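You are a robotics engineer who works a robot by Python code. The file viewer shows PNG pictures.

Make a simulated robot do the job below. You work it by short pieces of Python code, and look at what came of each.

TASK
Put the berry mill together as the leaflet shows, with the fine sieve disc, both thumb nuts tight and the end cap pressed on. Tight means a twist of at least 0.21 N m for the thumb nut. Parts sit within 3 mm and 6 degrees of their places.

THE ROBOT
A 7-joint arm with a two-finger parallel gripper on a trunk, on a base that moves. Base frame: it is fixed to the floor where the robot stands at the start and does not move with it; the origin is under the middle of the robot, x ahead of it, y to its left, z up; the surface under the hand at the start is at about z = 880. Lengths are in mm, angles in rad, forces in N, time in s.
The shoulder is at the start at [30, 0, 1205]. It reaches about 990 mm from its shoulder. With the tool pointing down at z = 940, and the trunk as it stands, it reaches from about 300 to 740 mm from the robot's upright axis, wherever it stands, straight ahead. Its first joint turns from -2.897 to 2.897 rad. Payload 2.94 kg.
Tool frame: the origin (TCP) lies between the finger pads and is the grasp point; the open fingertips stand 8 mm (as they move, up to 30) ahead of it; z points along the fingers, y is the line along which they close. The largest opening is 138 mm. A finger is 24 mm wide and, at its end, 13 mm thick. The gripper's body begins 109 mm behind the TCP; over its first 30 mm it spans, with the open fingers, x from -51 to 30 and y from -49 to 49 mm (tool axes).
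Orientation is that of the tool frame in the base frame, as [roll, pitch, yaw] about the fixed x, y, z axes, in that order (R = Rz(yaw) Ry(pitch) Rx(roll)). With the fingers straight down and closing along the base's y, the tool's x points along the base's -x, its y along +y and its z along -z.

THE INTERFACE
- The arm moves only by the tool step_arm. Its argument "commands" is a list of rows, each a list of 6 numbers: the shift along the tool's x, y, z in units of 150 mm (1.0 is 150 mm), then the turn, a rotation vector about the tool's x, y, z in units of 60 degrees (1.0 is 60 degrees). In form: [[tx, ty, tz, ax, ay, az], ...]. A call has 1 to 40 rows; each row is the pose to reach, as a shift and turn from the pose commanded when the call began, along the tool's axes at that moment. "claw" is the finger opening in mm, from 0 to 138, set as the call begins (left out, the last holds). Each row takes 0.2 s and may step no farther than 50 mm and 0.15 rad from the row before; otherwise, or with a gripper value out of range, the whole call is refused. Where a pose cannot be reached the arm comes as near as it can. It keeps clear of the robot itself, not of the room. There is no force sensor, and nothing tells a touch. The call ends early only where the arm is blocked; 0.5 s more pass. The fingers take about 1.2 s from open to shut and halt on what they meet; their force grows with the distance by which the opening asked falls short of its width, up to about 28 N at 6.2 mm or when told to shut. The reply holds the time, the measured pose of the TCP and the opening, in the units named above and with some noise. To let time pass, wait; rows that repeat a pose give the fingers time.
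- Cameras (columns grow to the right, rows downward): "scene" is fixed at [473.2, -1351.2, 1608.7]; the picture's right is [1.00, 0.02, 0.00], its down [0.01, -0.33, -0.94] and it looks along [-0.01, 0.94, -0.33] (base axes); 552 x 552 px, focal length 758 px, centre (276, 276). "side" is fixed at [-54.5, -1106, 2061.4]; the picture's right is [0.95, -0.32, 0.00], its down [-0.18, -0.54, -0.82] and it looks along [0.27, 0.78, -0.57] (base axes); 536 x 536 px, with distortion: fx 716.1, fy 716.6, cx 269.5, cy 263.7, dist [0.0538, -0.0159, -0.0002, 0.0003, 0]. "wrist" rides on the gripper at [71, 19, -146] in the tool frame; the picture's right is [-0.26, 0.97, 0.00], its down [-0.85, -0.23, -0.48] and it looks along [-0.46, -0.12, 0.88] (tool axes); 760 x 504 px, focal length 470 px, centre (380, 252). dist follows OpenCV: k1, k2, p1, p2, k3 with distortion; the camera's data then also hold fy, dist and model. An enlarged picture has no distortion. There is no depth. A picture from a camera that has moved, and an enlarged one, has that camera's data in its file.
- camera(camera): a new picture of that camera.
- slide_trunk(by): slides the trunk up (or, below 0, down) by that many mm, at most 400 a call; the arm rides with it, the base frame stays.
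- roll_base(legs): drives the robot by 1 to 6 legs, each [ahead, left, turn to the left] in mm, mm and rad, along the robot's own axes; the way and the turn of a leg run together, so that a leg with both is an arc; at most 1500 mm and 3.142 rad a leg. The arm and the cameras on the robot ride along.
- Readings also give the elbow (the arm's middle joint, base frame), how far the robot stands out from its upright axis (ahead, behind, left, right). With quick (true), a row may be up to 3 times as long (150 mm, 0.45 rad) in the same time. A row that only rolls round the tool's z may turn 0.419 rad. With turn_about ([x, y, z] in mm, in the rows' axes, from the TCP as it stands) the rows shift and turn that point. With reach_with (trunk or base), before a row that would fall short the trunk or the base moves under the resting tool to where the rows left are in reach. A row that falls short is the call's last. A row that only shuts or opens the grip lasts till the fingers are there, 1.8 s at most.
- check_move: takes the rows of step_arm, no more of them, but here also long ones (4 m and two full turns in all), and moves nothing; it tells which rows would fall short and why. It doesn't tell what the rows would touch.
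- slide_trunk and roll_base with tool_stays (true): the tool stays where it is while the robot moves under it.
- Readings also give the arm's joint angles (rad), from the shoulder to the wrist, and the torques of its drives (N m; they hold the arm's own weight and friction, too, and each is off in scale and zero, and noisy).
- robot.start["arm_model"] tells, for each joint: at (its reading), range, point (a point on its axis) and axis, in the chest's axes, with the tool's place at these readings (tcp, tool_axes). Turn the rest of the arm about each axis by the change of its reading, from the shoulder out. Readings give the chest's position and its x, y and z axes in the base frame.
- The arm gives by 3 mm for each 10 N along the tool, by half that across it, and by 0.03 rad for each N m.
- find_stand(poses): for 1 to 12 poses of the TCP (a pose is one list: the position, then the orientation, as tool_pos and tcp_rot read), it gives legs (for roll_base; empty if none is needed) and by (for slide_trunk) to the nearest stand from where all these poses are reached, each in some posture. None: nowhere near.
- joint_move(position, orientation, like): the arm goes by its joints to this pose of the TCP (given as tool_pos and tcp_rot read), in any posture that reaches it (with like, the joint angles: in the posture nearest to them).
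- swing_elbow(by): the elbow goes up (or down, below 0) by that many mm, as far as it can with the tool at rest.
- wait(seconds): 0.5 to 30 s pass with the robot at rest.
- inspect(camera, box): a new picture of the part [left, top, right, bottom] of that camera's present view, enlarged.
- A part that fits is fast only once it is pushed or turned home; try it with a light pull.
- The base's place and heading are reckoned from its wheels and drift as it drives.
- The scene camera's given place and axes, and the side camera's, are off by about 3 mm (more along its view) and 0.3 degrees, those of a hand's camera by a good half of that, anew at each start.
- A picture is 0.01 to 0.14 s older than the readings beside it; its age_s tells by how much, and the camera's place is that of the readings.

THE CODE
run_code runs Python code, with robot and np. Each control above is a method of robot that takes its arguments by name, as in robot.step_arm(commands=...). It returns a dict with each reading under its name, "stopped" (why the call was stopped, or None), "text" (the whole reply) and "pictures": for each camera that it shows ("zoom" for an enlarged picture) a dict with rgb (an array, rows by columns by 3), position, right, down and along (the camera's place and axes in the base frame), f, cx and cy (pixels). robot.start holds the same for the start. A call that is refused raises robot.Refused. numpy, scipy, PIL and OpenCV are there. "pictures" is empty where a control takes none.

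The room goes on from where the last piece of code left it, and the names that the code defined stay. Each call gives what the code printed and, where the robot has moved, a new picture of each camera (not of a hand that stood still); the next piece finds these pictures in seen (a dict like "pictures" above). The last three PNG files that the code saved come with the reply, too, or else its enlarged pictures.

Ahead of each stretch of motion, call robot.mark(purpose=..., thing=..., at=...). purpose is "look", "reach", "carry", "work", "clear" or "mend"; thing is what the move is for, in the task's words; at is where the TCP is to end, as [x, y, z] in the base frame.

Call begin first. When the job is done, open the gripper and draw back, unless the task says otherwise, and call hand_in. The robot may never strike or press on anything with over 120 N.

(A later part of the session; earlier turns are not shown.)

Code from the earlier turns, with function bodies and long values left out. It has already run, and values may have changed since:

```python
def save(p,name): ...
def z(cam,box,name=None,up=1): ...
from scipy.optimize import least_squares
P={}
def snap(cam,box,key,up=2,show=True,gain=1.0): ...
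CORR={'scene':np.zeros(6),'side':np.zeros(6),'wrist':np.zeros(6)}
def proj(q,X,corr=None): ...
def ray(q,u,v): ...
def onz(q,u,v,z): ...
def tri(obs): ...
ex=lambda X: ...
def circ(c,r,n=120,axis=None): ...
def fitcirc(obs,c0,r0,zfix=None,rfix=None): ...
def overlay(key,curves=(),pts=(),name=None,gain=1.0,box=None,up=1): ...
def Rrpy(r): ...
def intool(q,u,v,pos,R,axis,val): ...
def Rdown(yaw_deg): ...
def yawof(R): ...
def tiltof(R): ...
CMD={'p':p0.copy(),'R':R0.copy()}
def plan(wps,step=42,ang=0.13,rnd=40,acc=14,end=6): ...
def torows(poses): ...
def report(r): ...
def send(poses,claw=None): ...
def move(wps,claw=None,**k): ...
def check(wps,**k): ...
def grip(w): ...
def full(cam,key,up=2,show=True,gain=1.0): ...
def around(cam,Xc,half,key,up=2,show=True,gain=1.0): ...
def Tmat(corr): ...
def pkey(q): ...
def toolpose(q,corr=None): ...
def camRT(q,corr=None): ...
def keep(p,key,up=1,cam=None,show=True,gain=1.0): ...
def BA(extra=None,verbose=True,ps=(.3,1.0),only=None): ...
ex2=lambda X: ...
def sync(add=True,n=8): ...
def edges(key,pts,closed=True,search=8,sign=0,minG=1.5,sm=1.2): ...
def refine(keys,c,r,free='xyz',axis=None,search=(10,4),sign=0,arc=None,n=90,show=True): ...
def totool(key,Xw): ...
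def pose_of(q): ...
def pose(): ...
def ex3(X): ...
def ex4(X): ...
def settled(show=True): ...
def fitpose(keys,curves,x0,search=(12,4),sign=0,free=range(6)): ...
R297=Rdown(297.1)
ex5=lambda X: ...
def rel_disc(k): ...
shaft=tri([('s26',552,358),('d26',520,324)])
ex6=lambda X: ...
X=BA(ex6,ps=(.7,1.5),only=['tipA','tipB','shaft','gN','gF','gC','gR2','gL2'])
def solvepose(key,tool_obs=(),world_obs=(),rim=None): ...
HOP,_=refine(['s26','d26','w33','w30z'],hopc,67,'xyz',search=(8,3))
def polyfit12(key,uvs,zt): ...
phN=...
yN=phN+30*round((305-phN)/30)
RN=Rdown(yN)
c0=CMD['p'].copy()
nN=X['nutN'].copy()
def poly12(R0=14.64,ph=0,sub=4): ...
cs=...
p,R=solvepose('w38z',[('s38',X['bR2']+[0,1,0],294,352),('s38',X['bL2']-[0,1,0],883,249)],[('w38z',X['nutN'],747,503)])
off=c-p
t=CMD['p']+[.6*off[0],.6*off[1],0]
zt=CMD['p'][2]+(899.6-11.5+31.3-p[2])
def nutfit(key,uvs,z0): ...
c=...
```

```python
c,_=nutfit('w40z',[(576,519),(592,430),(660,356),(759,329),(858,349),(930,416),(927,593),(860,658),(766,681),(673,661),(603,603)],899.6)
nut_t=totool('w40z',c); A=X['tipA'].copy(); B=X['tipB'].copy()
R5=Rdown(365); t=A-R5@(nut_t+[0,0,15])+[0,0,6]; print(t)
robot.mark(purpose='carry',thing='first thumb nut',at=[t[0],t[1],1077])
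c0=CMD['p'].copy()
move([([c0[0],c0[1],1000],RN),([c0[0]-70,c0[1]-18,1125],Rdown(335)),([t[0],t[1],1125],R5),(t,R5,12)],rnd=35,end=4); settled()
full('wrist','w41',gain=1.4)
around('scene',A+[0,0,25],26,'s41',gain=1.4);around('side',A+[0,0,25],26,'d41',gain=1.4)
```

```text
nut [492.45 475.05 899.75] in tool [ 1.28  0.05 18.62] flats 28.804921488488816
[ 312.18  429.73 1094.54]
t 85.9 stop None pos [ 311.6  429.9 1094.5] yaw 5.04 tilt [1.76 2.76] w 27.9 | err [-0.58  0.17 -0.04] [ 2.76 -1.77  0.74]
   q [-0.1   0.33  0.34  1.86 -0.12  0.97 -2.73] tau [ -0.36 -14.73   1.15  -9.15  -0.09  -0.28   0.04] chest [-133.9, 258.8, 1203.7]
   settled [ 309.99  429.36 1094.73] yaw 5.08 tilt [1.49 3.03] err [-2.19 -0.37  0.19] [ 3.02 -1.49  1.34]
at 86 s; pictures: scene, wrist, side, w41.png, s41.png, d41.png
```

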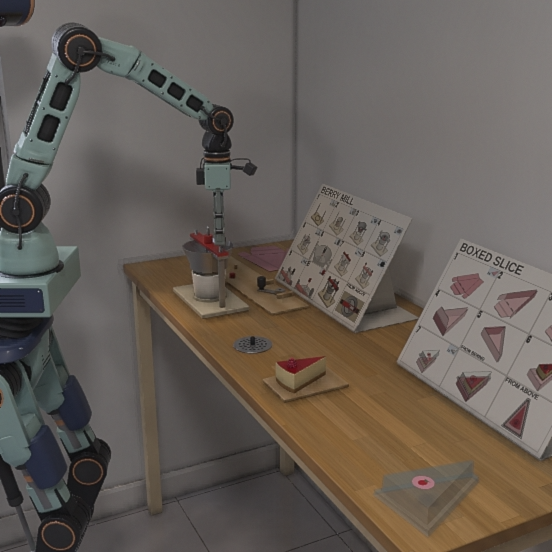

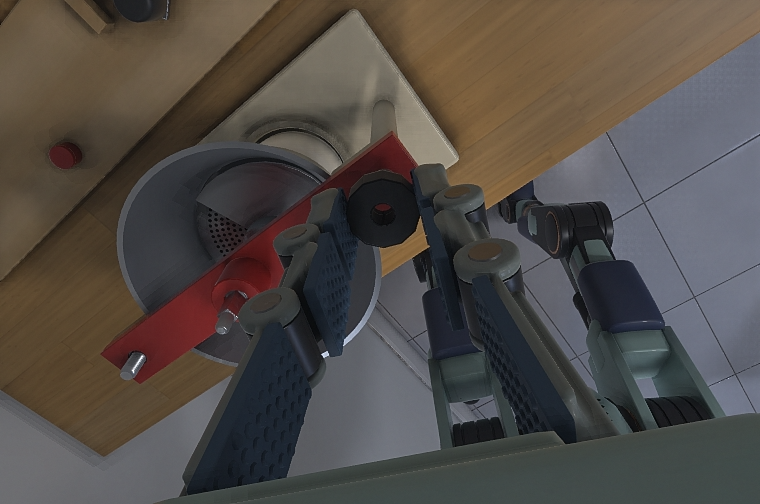

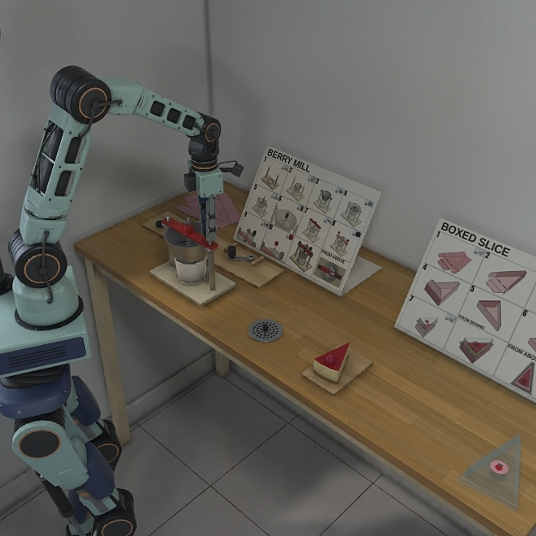

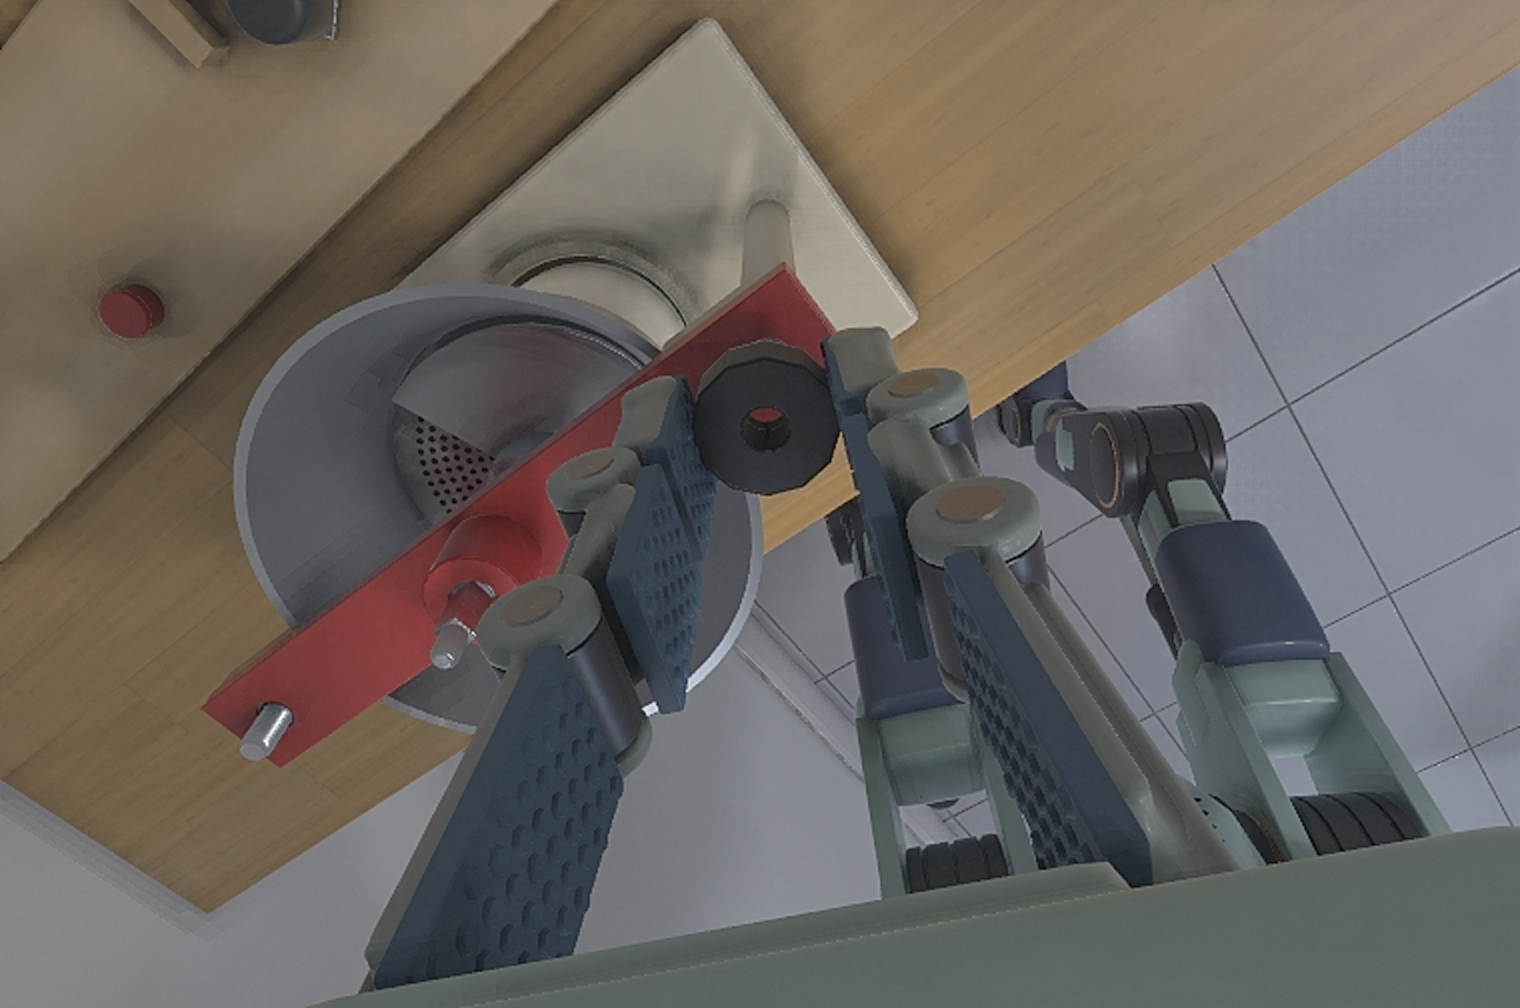

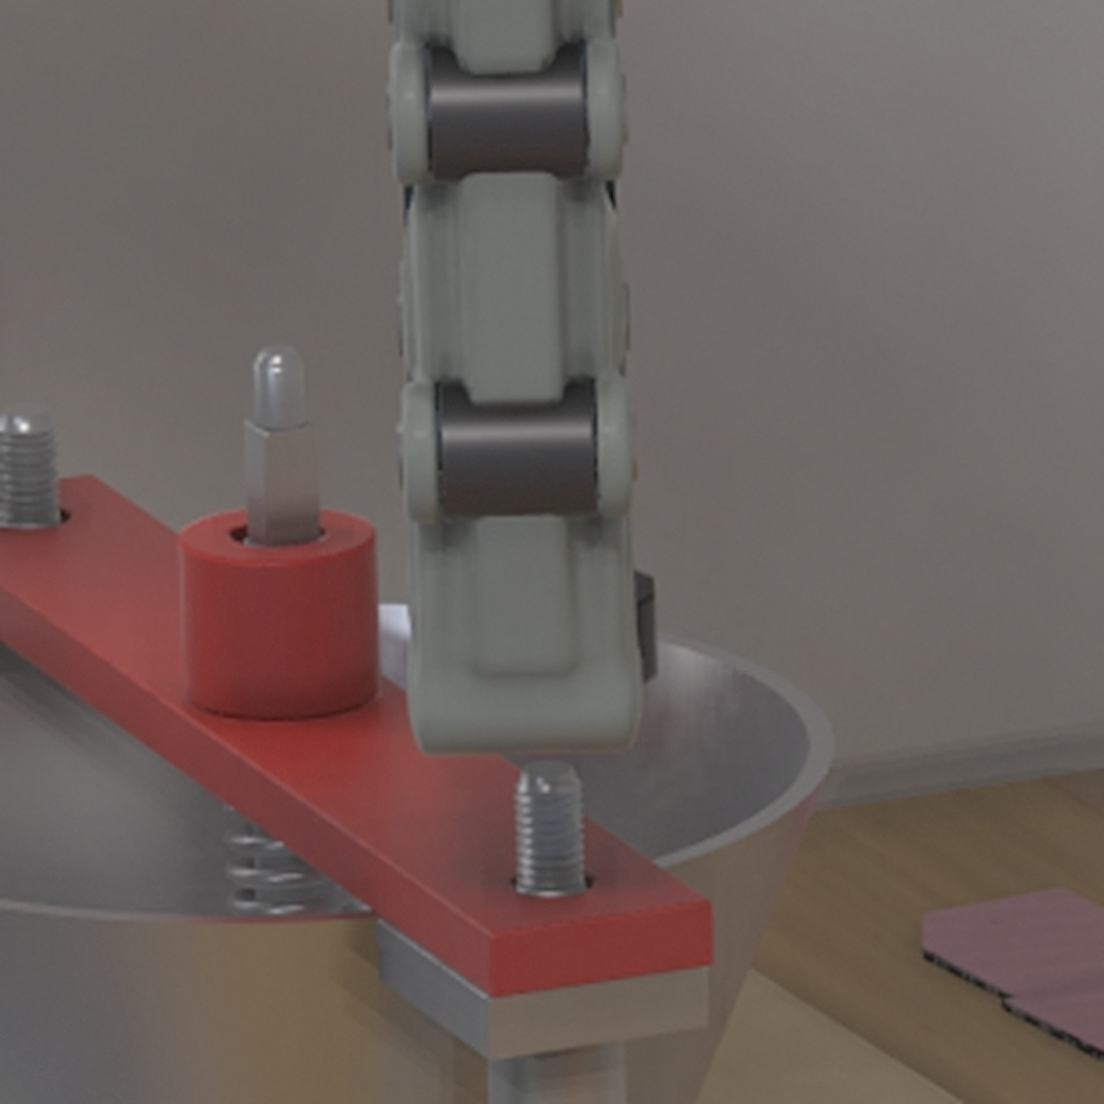

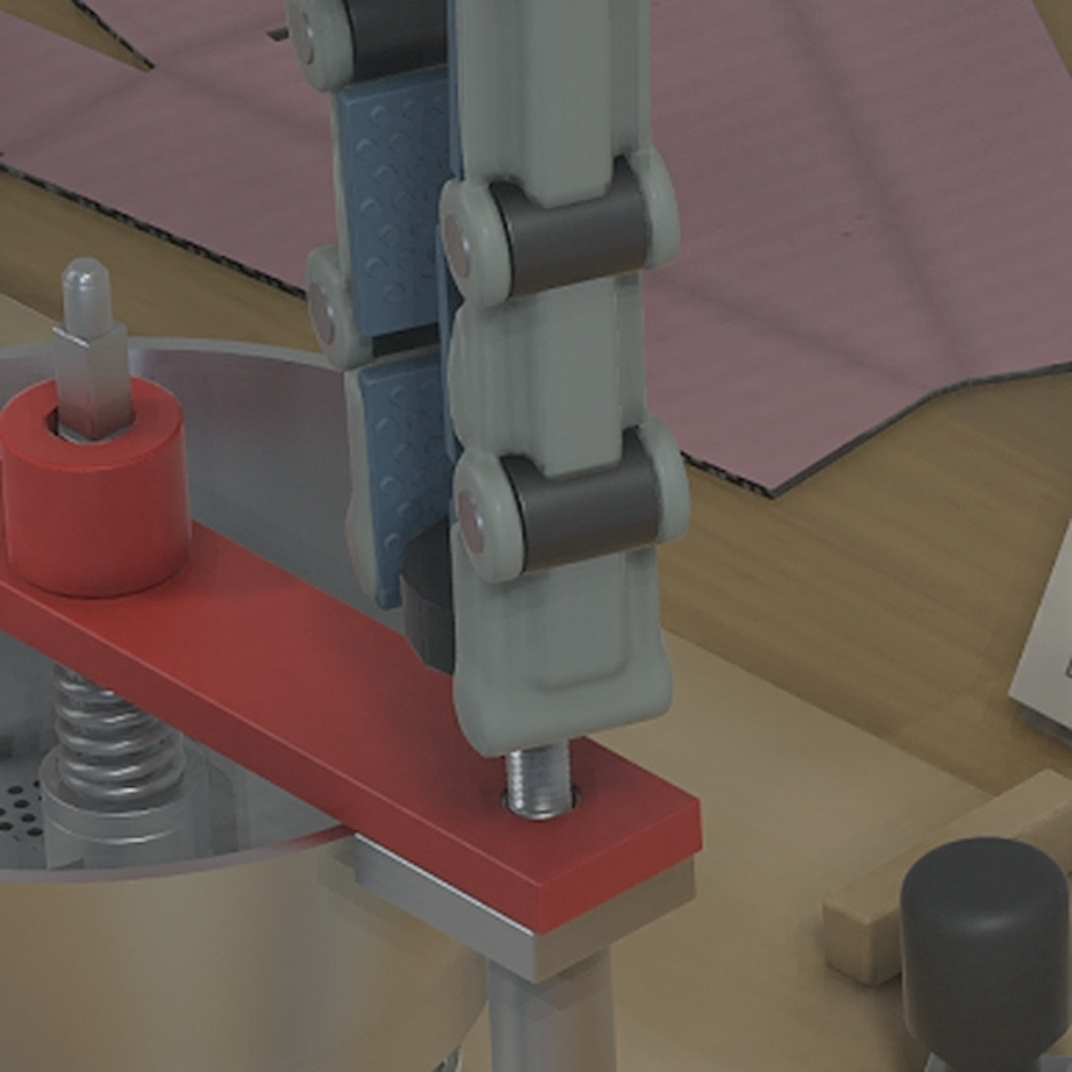

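```python
p,R=toolpose(P['w41'])
shaft=tri([('s38b',552,376),('d38b',524,421),('s41',278,351),('d41',85,266)]); print(shaft,tri([('s38b',552,376),('d38b',524,421),('w37z',735,647)]))
mx=np.array([-1,1,1])
p,R=solvepose('w41',[('d41',X['gL2']*mx,471,520),('d41',X['gL1']*mx,457,245),('d41',X['gR2']*mx,323,313),('d41',X['gR1']*mx,303,33),('s41',X['gL2']*[0,1,1],517,455),('s41',X['gL1']*[0,1,1],507,117)],
  [('w41',B,252,751),('w41',shaft,443,660),('w41',X['cap'],126,316)],rim='w41')
nb=p+R@(nut_t+[0,0,15]); print(nb,A-nb)
nt=p+R@nut_t
overlay('s41',[nt+poly12(14.51,4+15),nt+poly12(14.51,4+15)-[0,0,11]],[A],gain=1.5,box=[400,450,750,950],up=2)
overlay('d41',[nt+poly12(14.51,4+15),nt+poly12(14.51,4+15)-[0,0,11]],[A],gain=1.5,box=[330,430,730,900],up=2)
overlay('w41',[nt+poly12(14.51,4+15),circ(HOP,67)],[A,B,shaft],gain=1.5,box=[200,200,900,780],up=2)
```

```text
[ 275.76  505.59 1083.7 ] [ 276.29  507.61 1082.75]
pose [ 311.01  429.19 1094.84] yaw 4.64 tilt [-5.47  7.67] corr [ 1.02 -0.16  0.11  4.63  7.   -7.6 ] maxres 181.2 cmd err [-1.17 -0.54  0.31]
[ 312.1   429.5  1061.22] [ 1.36  0.29 -6.3 ]
at 86 s; pictures: s41.png, d41.png, w41.png
```

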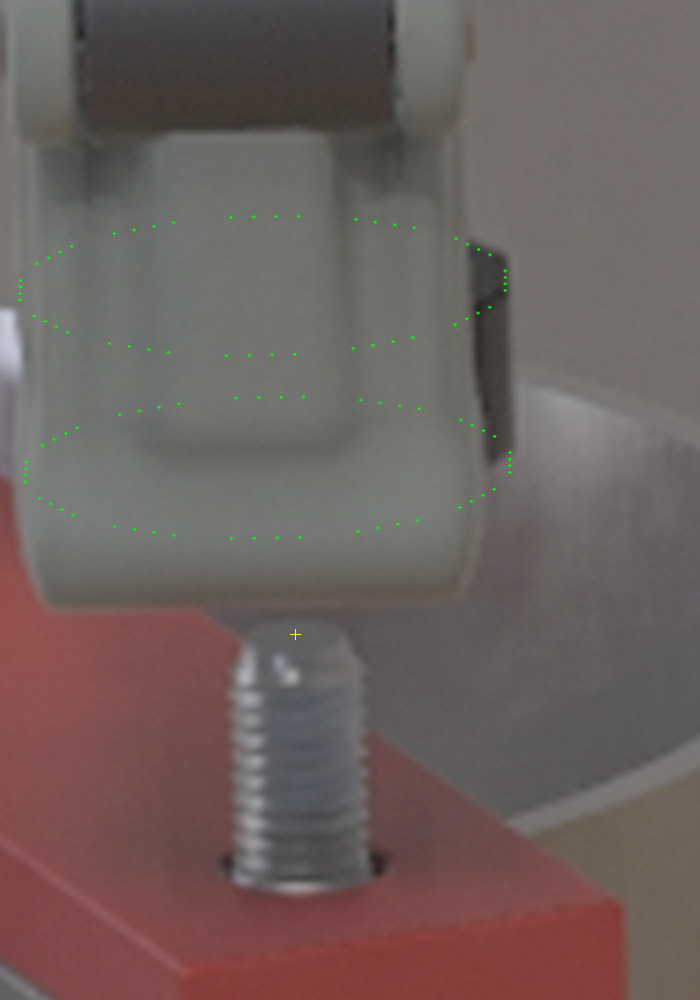

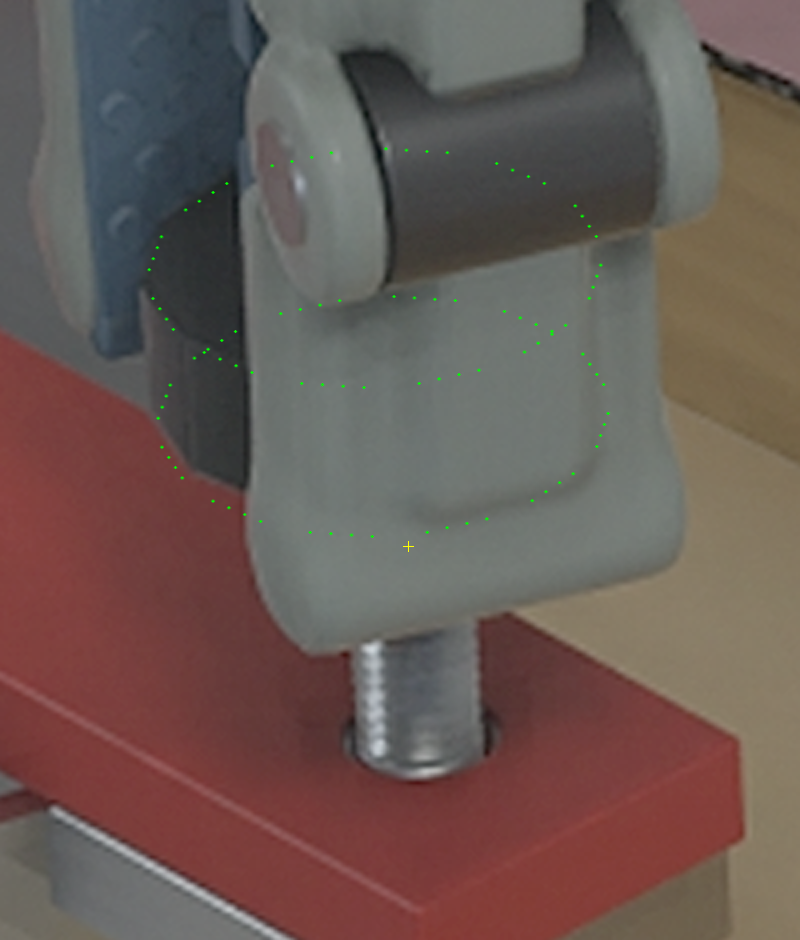

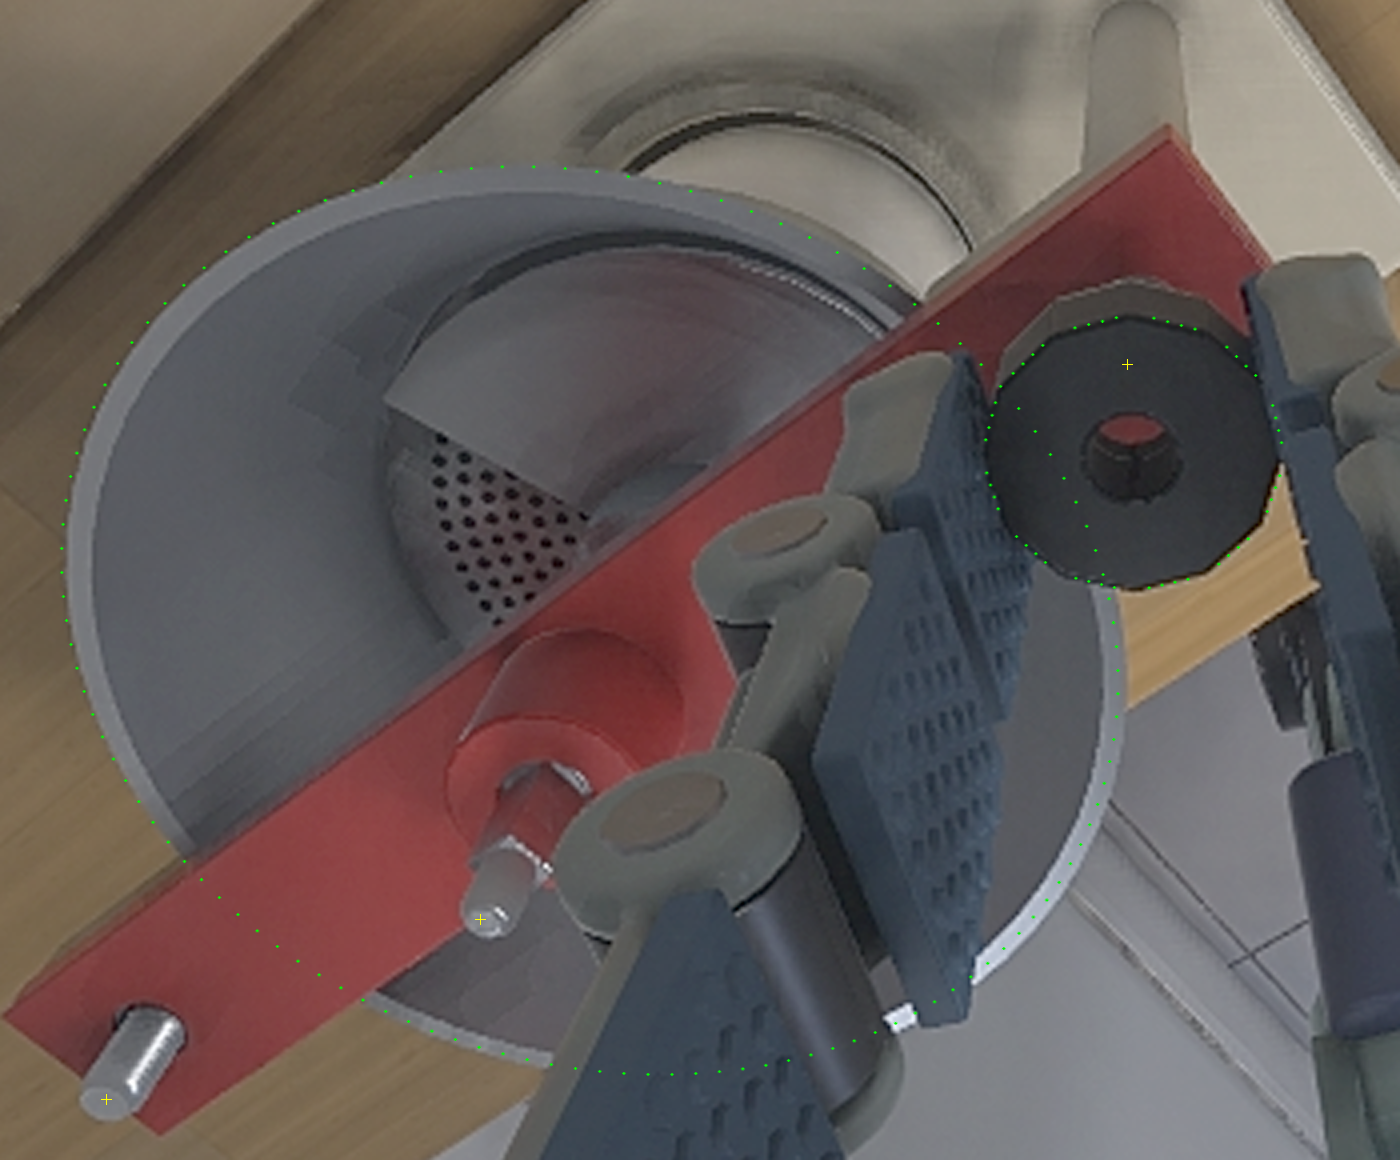

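```python
CORR[pkey(P['w41'])]=np.zeros(6)
p,R=solvepose('w41',[('d41',X['gR2']*mx,471,520),('d41',X['gR1']*mx,457,245),('d41',X['gL2']*mx,323,313),('d41',X['gL1']*mx,303,33),('s41',X['gR2']*[0,1,1],517,455),('s41',X['gR1']*[0,1,1],507,117)],
  [('w41',B,252,751),('w41',shaft,443,660),('w41',X['cap'],126,316)],rim='w41')
nb=p+R@(nut_t+[0,0,15]); print(nb,A-nb)
nt=p+R@nut_t
overlay('s41',[nt+poly12(14.51,6+15),nt+poly12(14.51,6+15)-[0,0,11]],[A],gain=1.5,box=[400,450,750,950],up=2)
overlay('d41',[nt+poly12(14.51,6+15),nt+poly12(14.51,6+15)-[0,0,11]],[A],gain=1.5,box=[330,430,730,900],up=2)
```

```text
pose [ 310.9   429.56 1094.81] yaw 4.91 tilt [0.22 8.46] corr [ 0.92  0.2   0.08  5.44  1.28 -2.91] maxres 4.6 cmd err [-1.28 -0.17  0.27]
[ 312.19  429.9  1061.2 ] [ 1.27 -0.11 -6.27]
at 86 s; pictures: s41.png, d41.png
```

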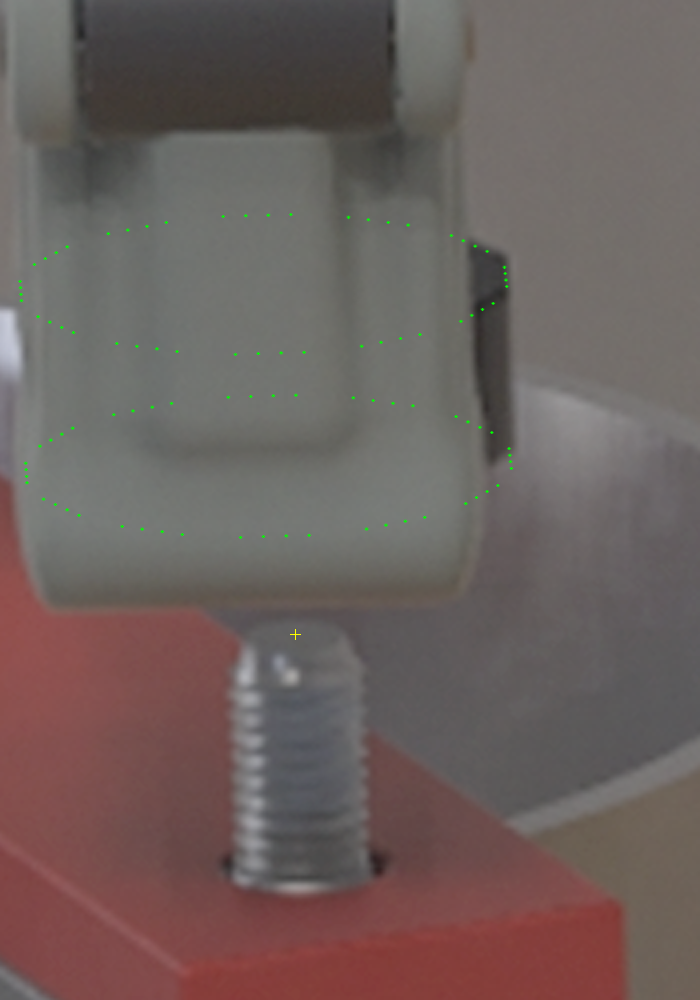

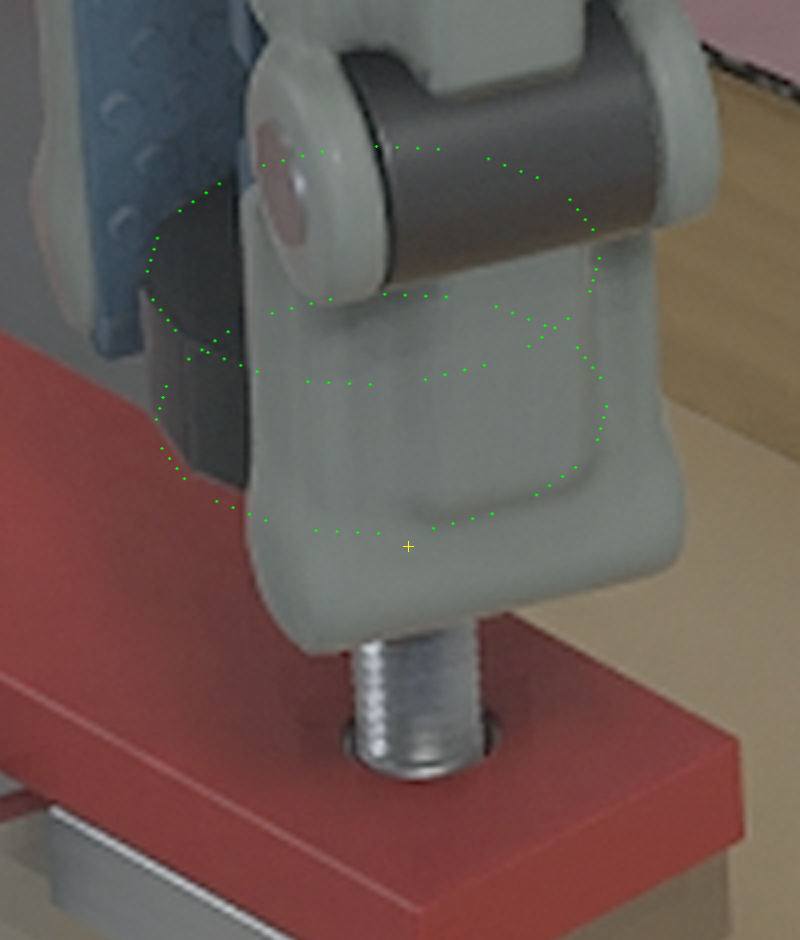

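```python
t=CMD['p']+[.75,-.05,0]
move([([t[0],t[1],1091],R5),([t[0],t[1],1082.5],R5)],step=4,rnd=2,end=3); settled()
full('wrist','w42',show=False); around('wrist',A+[0,0,5],70,'w42z',gain=1.6)
around('scene',A+[0,0,25],26,'s42',gain=1.4);around('side',A+[0,0,25],26,'d42',gain=1.4)
```

```text
t 87.0 stop None pos [ 313.5  430.1 1082. ] yaw 5.04 tilt [1.76 2.76] w 27.9 | err [ 0.57  0.42 -0.5 ] [ 2.76 -1.77  0.74]
   q [-0.1   0.34  0.33  1.88 -0.13  0.94 -2.73] tau [  0.33 -15.85   1.46  -8.49  -0.02  -0.17   0.02] chest [-133.8, 258.9, 1203.6]
   settled [ 311.63  428.99 1083.47] yaw 4.95 tilt [0.87 2.8 ] err [-1.3  -0.69  0.97] [ 2.8  -0.87 -0.9 ]
at 87 s; pictures: scene, wrist, side, w42z.png, s42.png, d42.png
```

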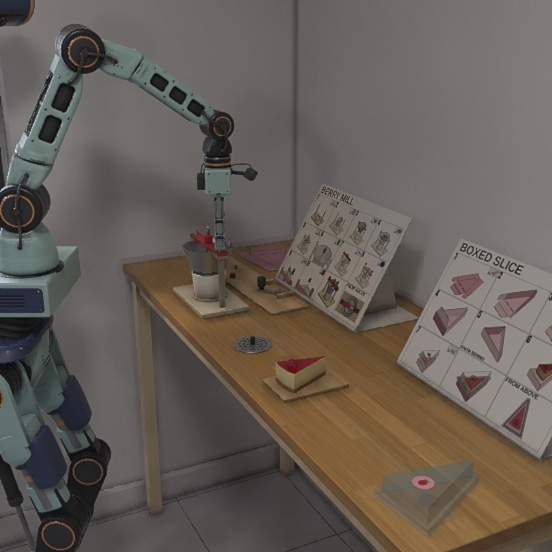

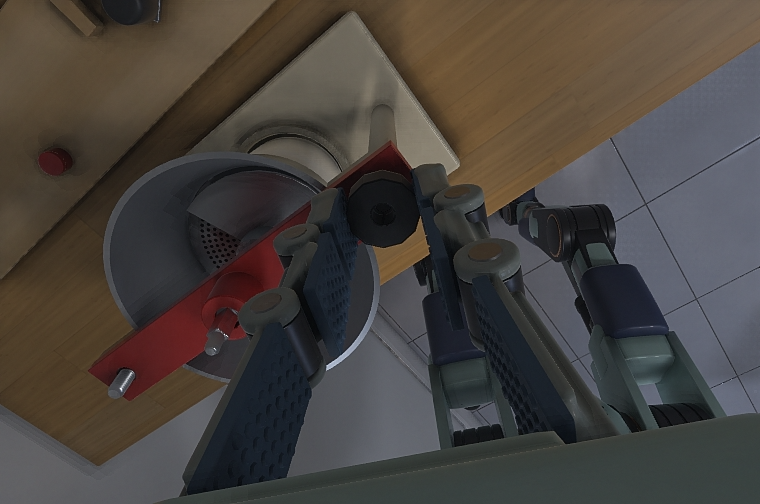

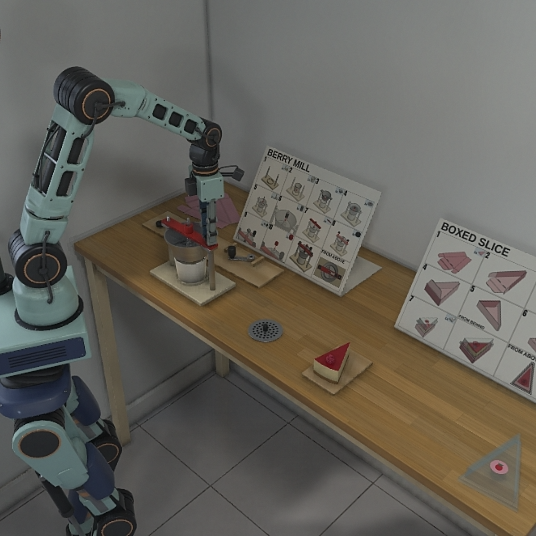

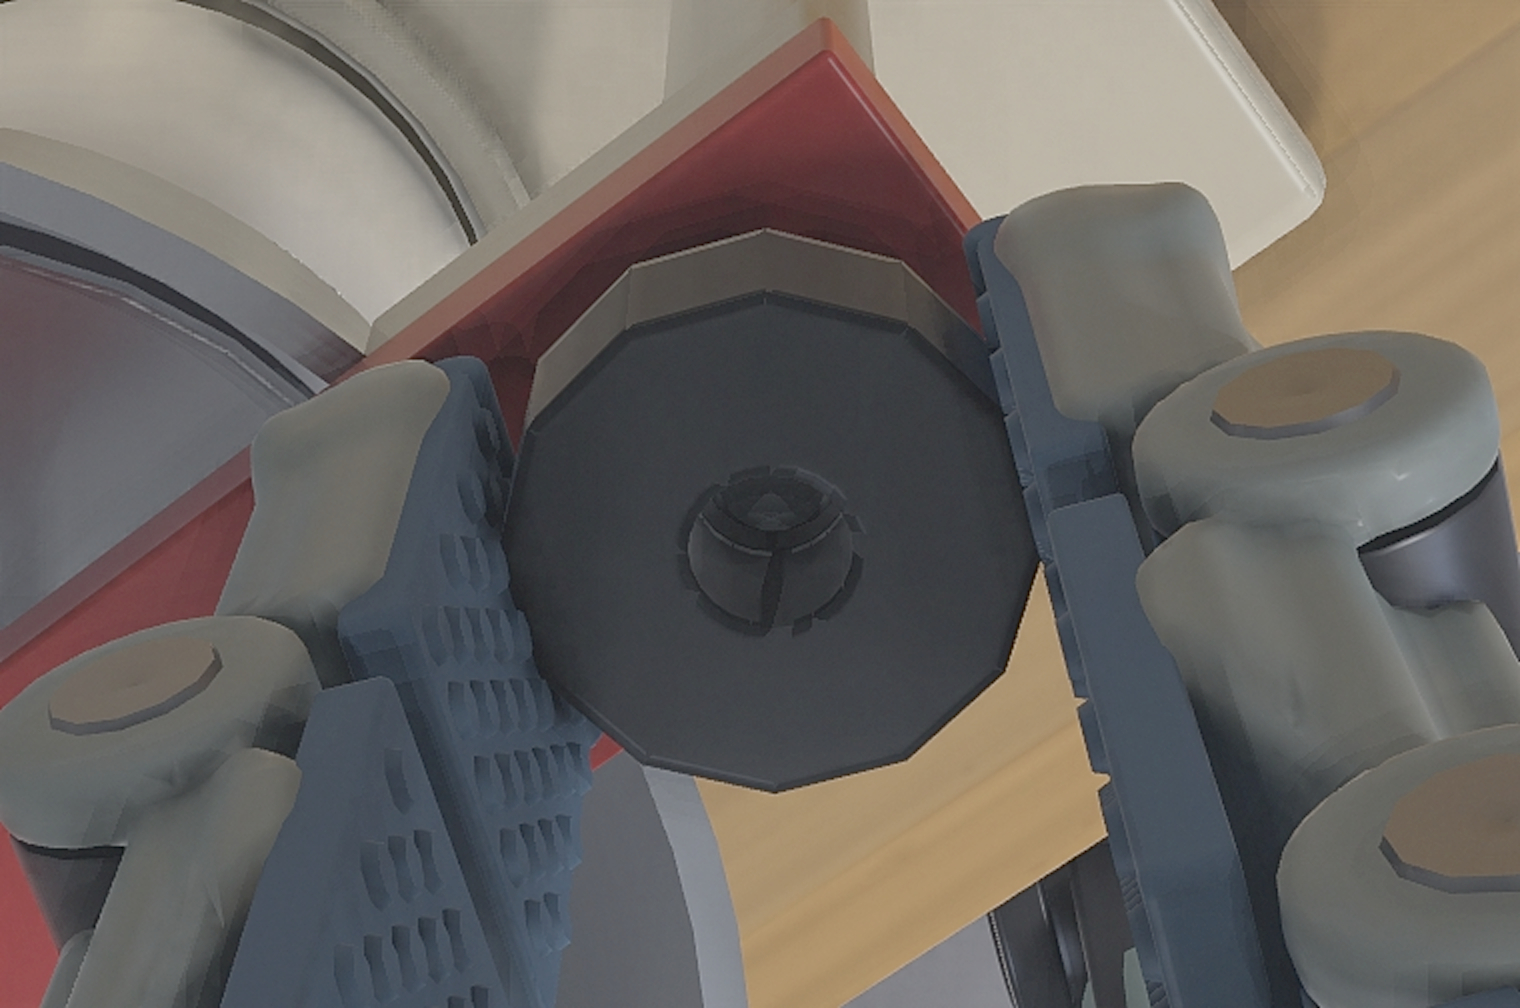

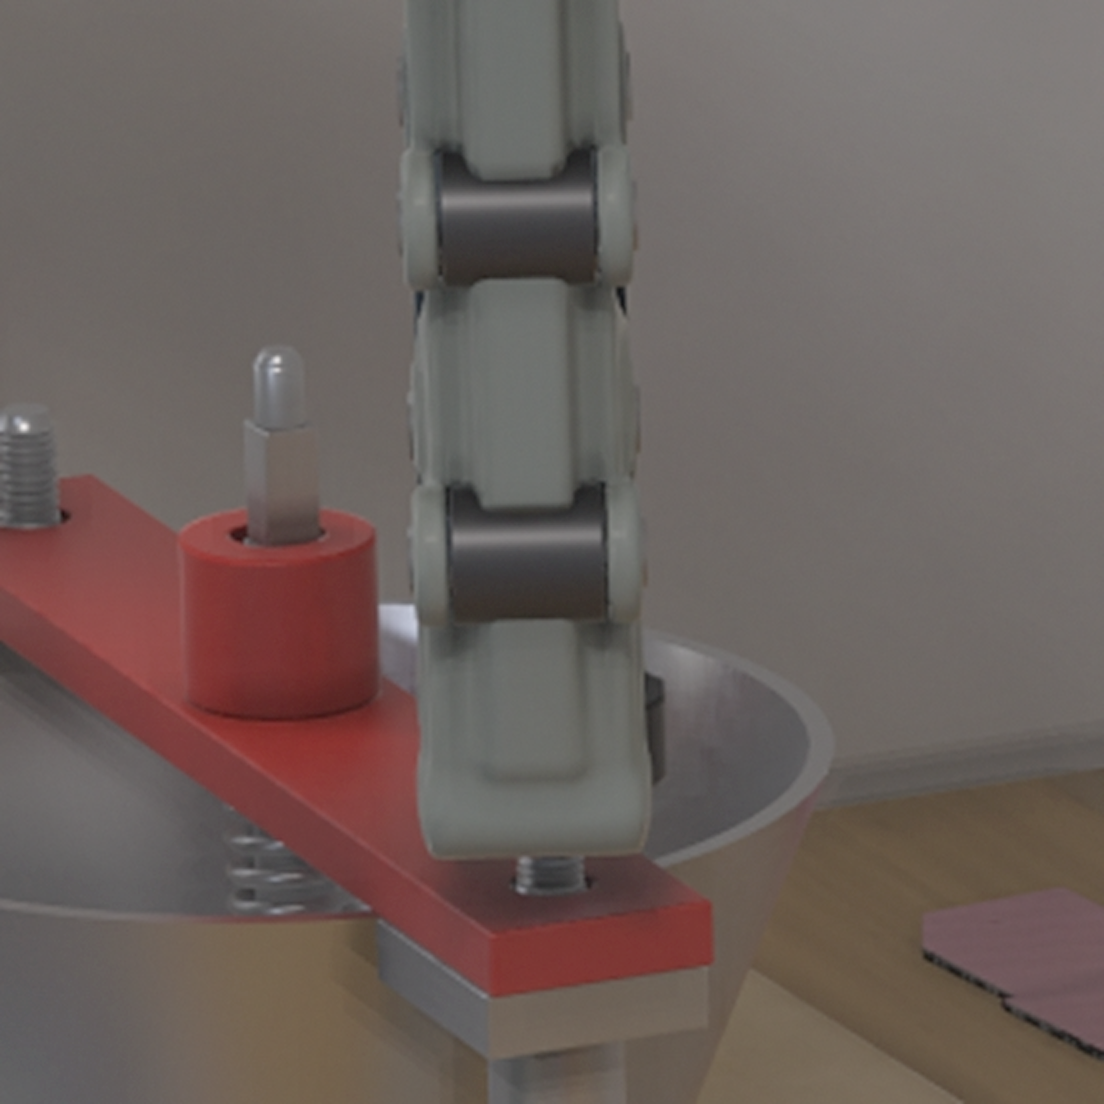

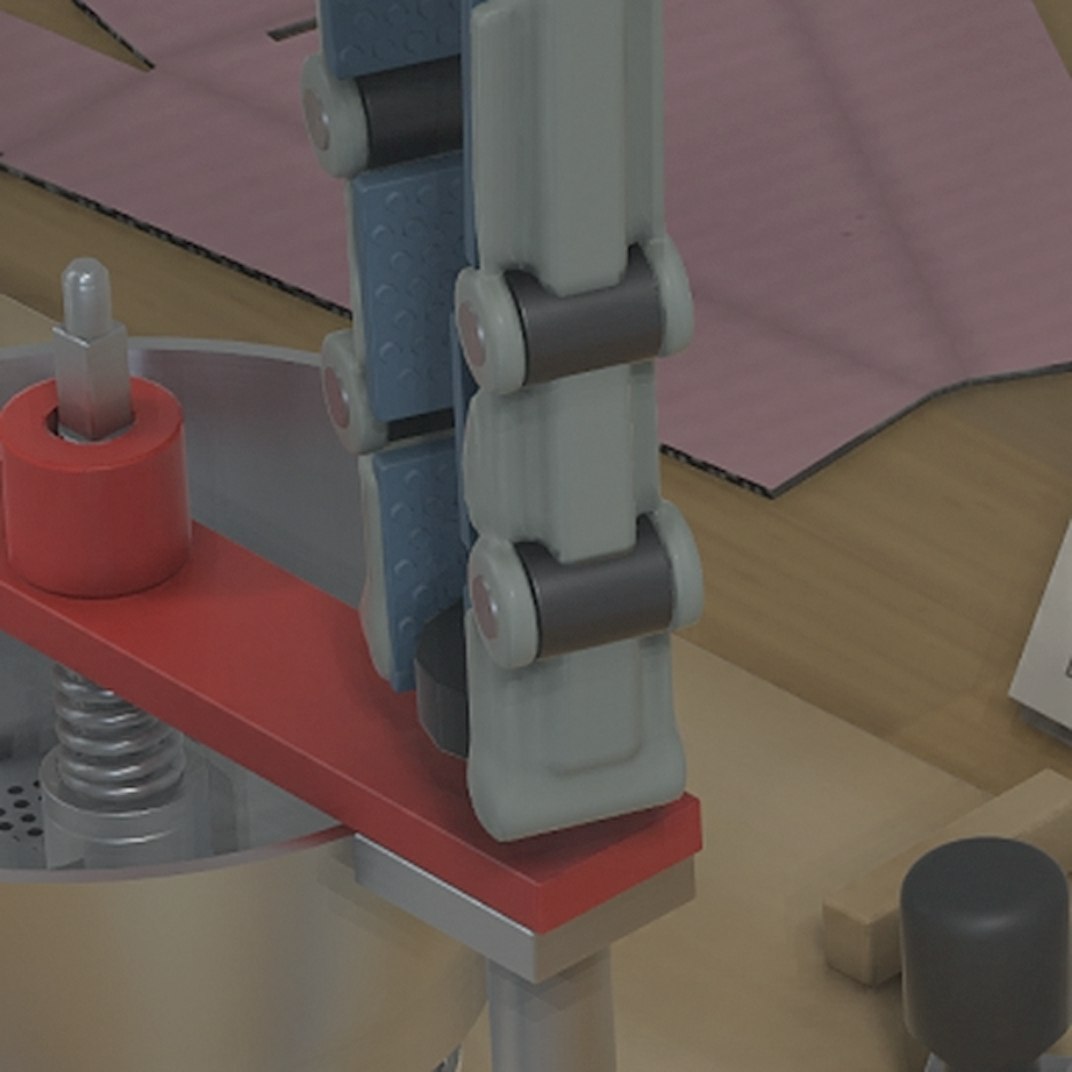

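```python
def rimfit(key):
    best=None
    for dz in (0,-1.5,1.5):
        for sr in ((8,3),):
            x=np.array(HOP)+[0,0,dz]
            c,_=refine([key],x,67,'xyz',search=sr,show=False)
            E=edges(key,circ(c,67,90),search=3); uv=proj(key,circ(c,67,90)); n=sum(abs((uv[i]-q)@nn)<.8 for i,q,nn in E)
            if best is None or n>best[0]: best=(n,c)
    return best[1],best[0]
def nutstate(key,stud):
    full('wrist',key,show=False); c,n=rimfit(key); p,R=toolpose(P[key]); nb=p+R@(nut_t+[0,0,15])+(HOP-c)
    print('   nut bottom-stud xy',(nb-stud)[:2],'gap to bridge %.2f'%(nb[2]-(HOP[2]+8)),'inl',n,'yaw %.1f'%yawof(R)); return nb
P['w42']; c,n=rimfit('w42'); p,R=toolpose(P['w42']); print(p+R@(nut_t+[0,0,15])+(HOP-c),n)
move([([t[0],t[1],1077.5],R5)],step=2.5,end=2.5); nutstate('w43',A)
around('wrist',A+[0,0,5],70,'w43z',up=1.5,gain=1.6)
```

```text
[ 313.24  430.05 1048.94] 60
t 87.7 stop None pos [ 313.7  429.7 1077.7] yaw 5.04 tilt [1.76 2.76] w 27.9 | err [0.77 0.02 0.2 ] [ 2.76 -1.77  0.74]
   q [-0.1   0.35  0.33  1.88 -0.14  0.93 -2.73] tau [ -0.47 -15.28   1.73  -9.01  -0.02  -0.37  -0.01] chest [-133.9, 258.6, 1203.6]
   nut bottom-stud xy [0.05 0.56] gap to bridge 4.13 inl 61 yaw 5.0
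at 88 s; pictures: scene, wrist, side, w43z.png
```

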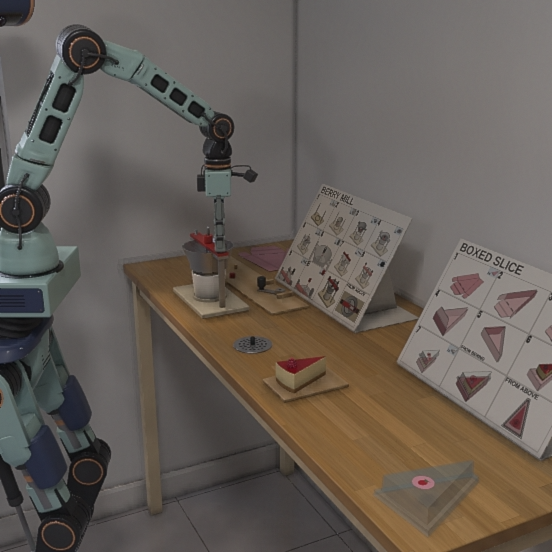

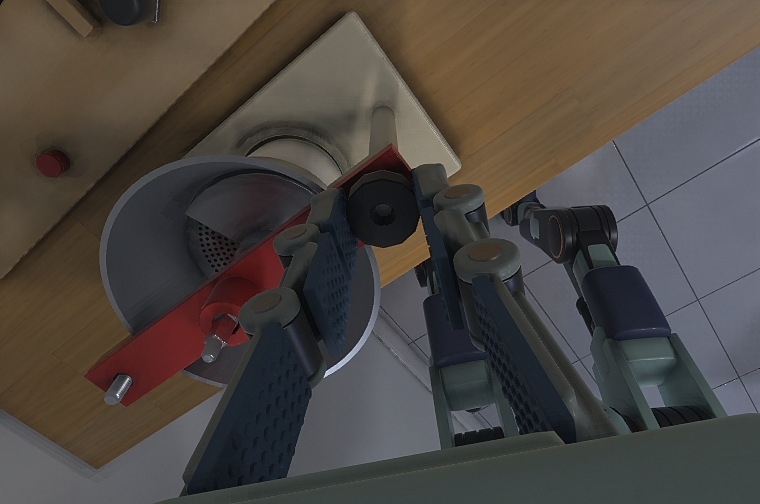

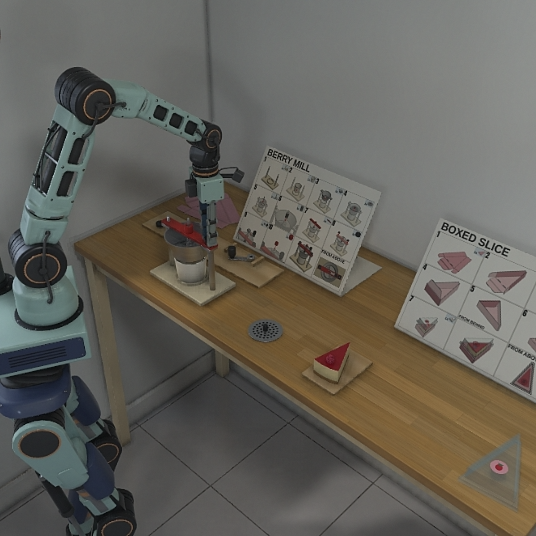

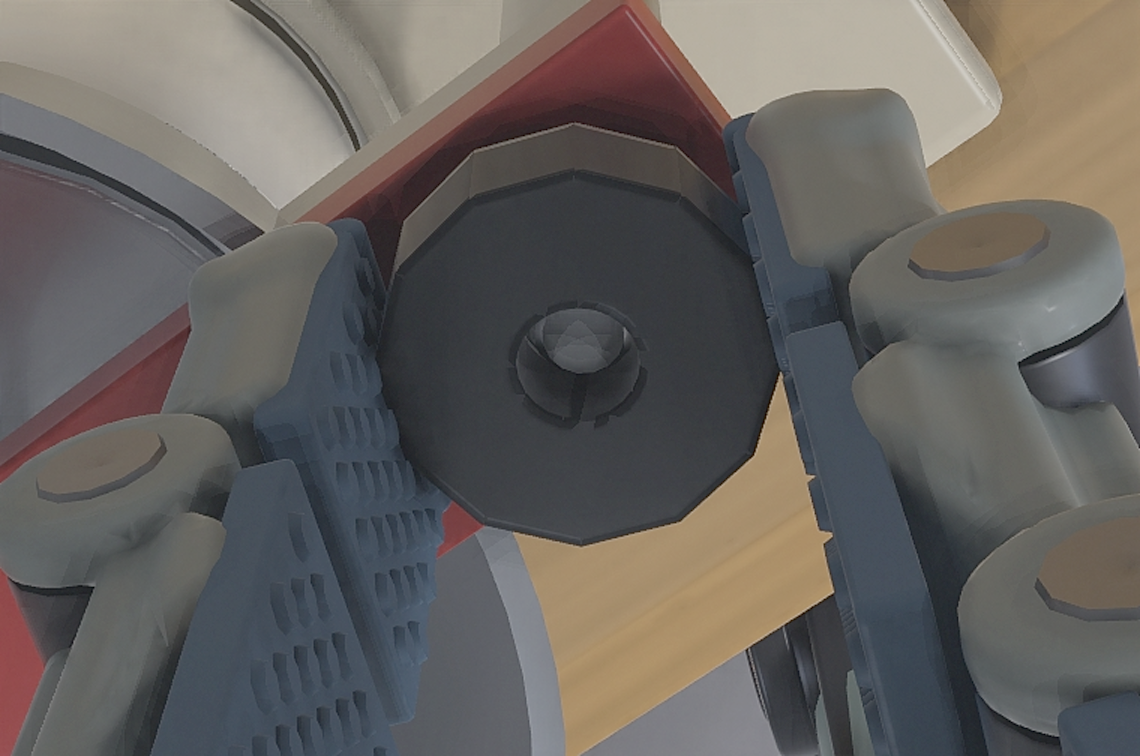

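```python
move([([t[0],t[1]-.2,1075.3],R5)],step=2.5,end=2.5); nutstate('w44',A)
```

```text
t 88.1 stop None pos [ 314.   429.2 1077.5] yaw 5.04 tilt [1.76 2.76] w 27.9 | err [ 1.07 -0.28  2.2 ] [ 2.76 -1.77  0.74]
   q [-0.1   0.35  0.33  1.88 -0.14  0.93 -2.72] tau [ -0.24 -13.15   1.68  -7.45   0.09  -0.46  -0.02] chest [-134.0, 258.5, 1203.7]
   nut bottom-stud xy [0.13 0.22] gap to bridge 2.50 inl 60 yaw 5.0
at 88 s; pictures: scene, wrist, side
```

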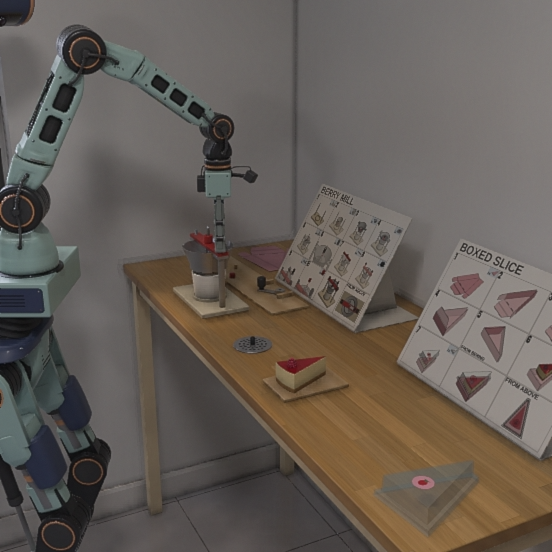

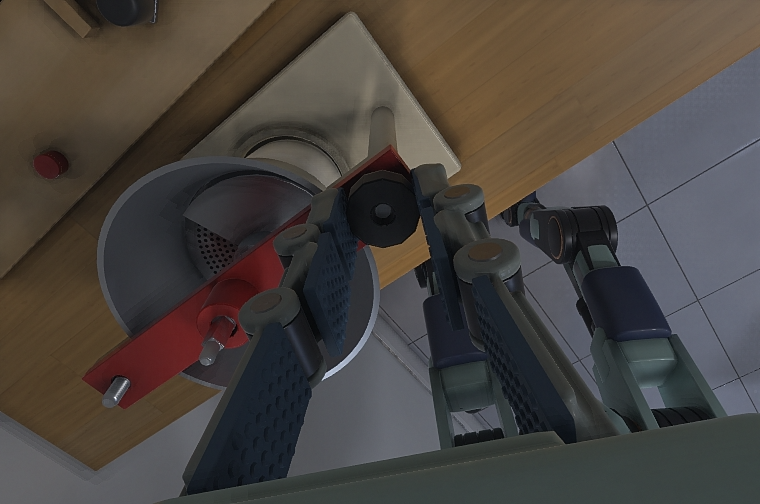

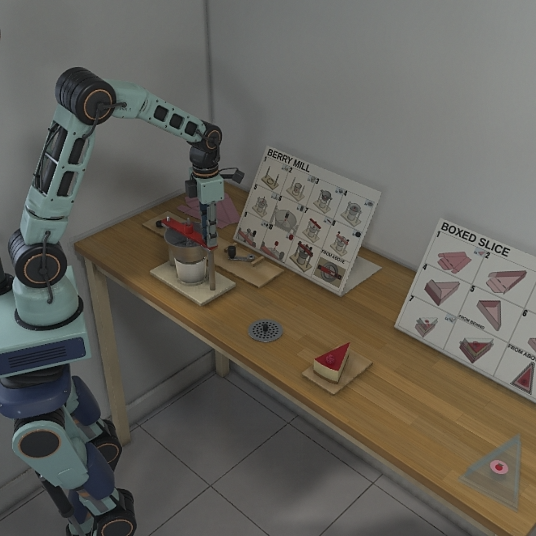

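```python
SC={'yaw':365.0}
SC['ax']=CMD['p']+CMD['R']@np.array([nut_t[0],nut_t[1],0])
def screw(deg,dz,per=8.3):
    n=int(np.ceil(abs(deg)/per)); poses=[]
    for i in range(1,n+1):
        y=SC['yaw']-deg*i/n; R=Rdown(y); ax=SC['ax']+[0,0,dz*i/n]
        poses.append((ax-R@np.array([nut_t[0],nut_t[1],0]),R))
    r=send(poses); SC['yaw']-=deg; SC['ax']=SC['ax']+[0,0,dz]
    print('   yaw cmd',SC['yaw'],r["joints allow a turn about the tool's z of"])
    return r
robot.mark(purpose='work',thing='first thumb nut',at=[float(v) for v in (SC['ax']+[0,0,-2.5])])
screw(100,-0.7)
nutstate('n1a',A); settled()
```

```text
t 91.1 stop None pos [ 315.2  431.4 1075.2] yaw 265.18 tilt [ 4.32 -3.38] w 27.9 | err [0.83 0.59 0.6 ] [-3.38 -4.32  3.07]
   q [-0.38  0.34  0.    1.87 -0.    0.92 -1.09] tau [  0.09 -13.95  -1.8   -6.46  -0.1    0.14   0.01] chest [-135.3, 259.2, 1205.0]
   yaw cmd 265.0 [5.061, -2.793]
   nut bottom-stud xy [-0.15  0.1 ] gap to bridge 1.78 inl 68 yaw 265.1
   settled [ 314.84  430.36 1075.52] yaw 265.09 tilt [ 2.82 -2.22] err [ 0.47 -0.45  0.92] [-2.22 -2.82  1.57]
at 91 s; pictures: scene, wrist, side
```

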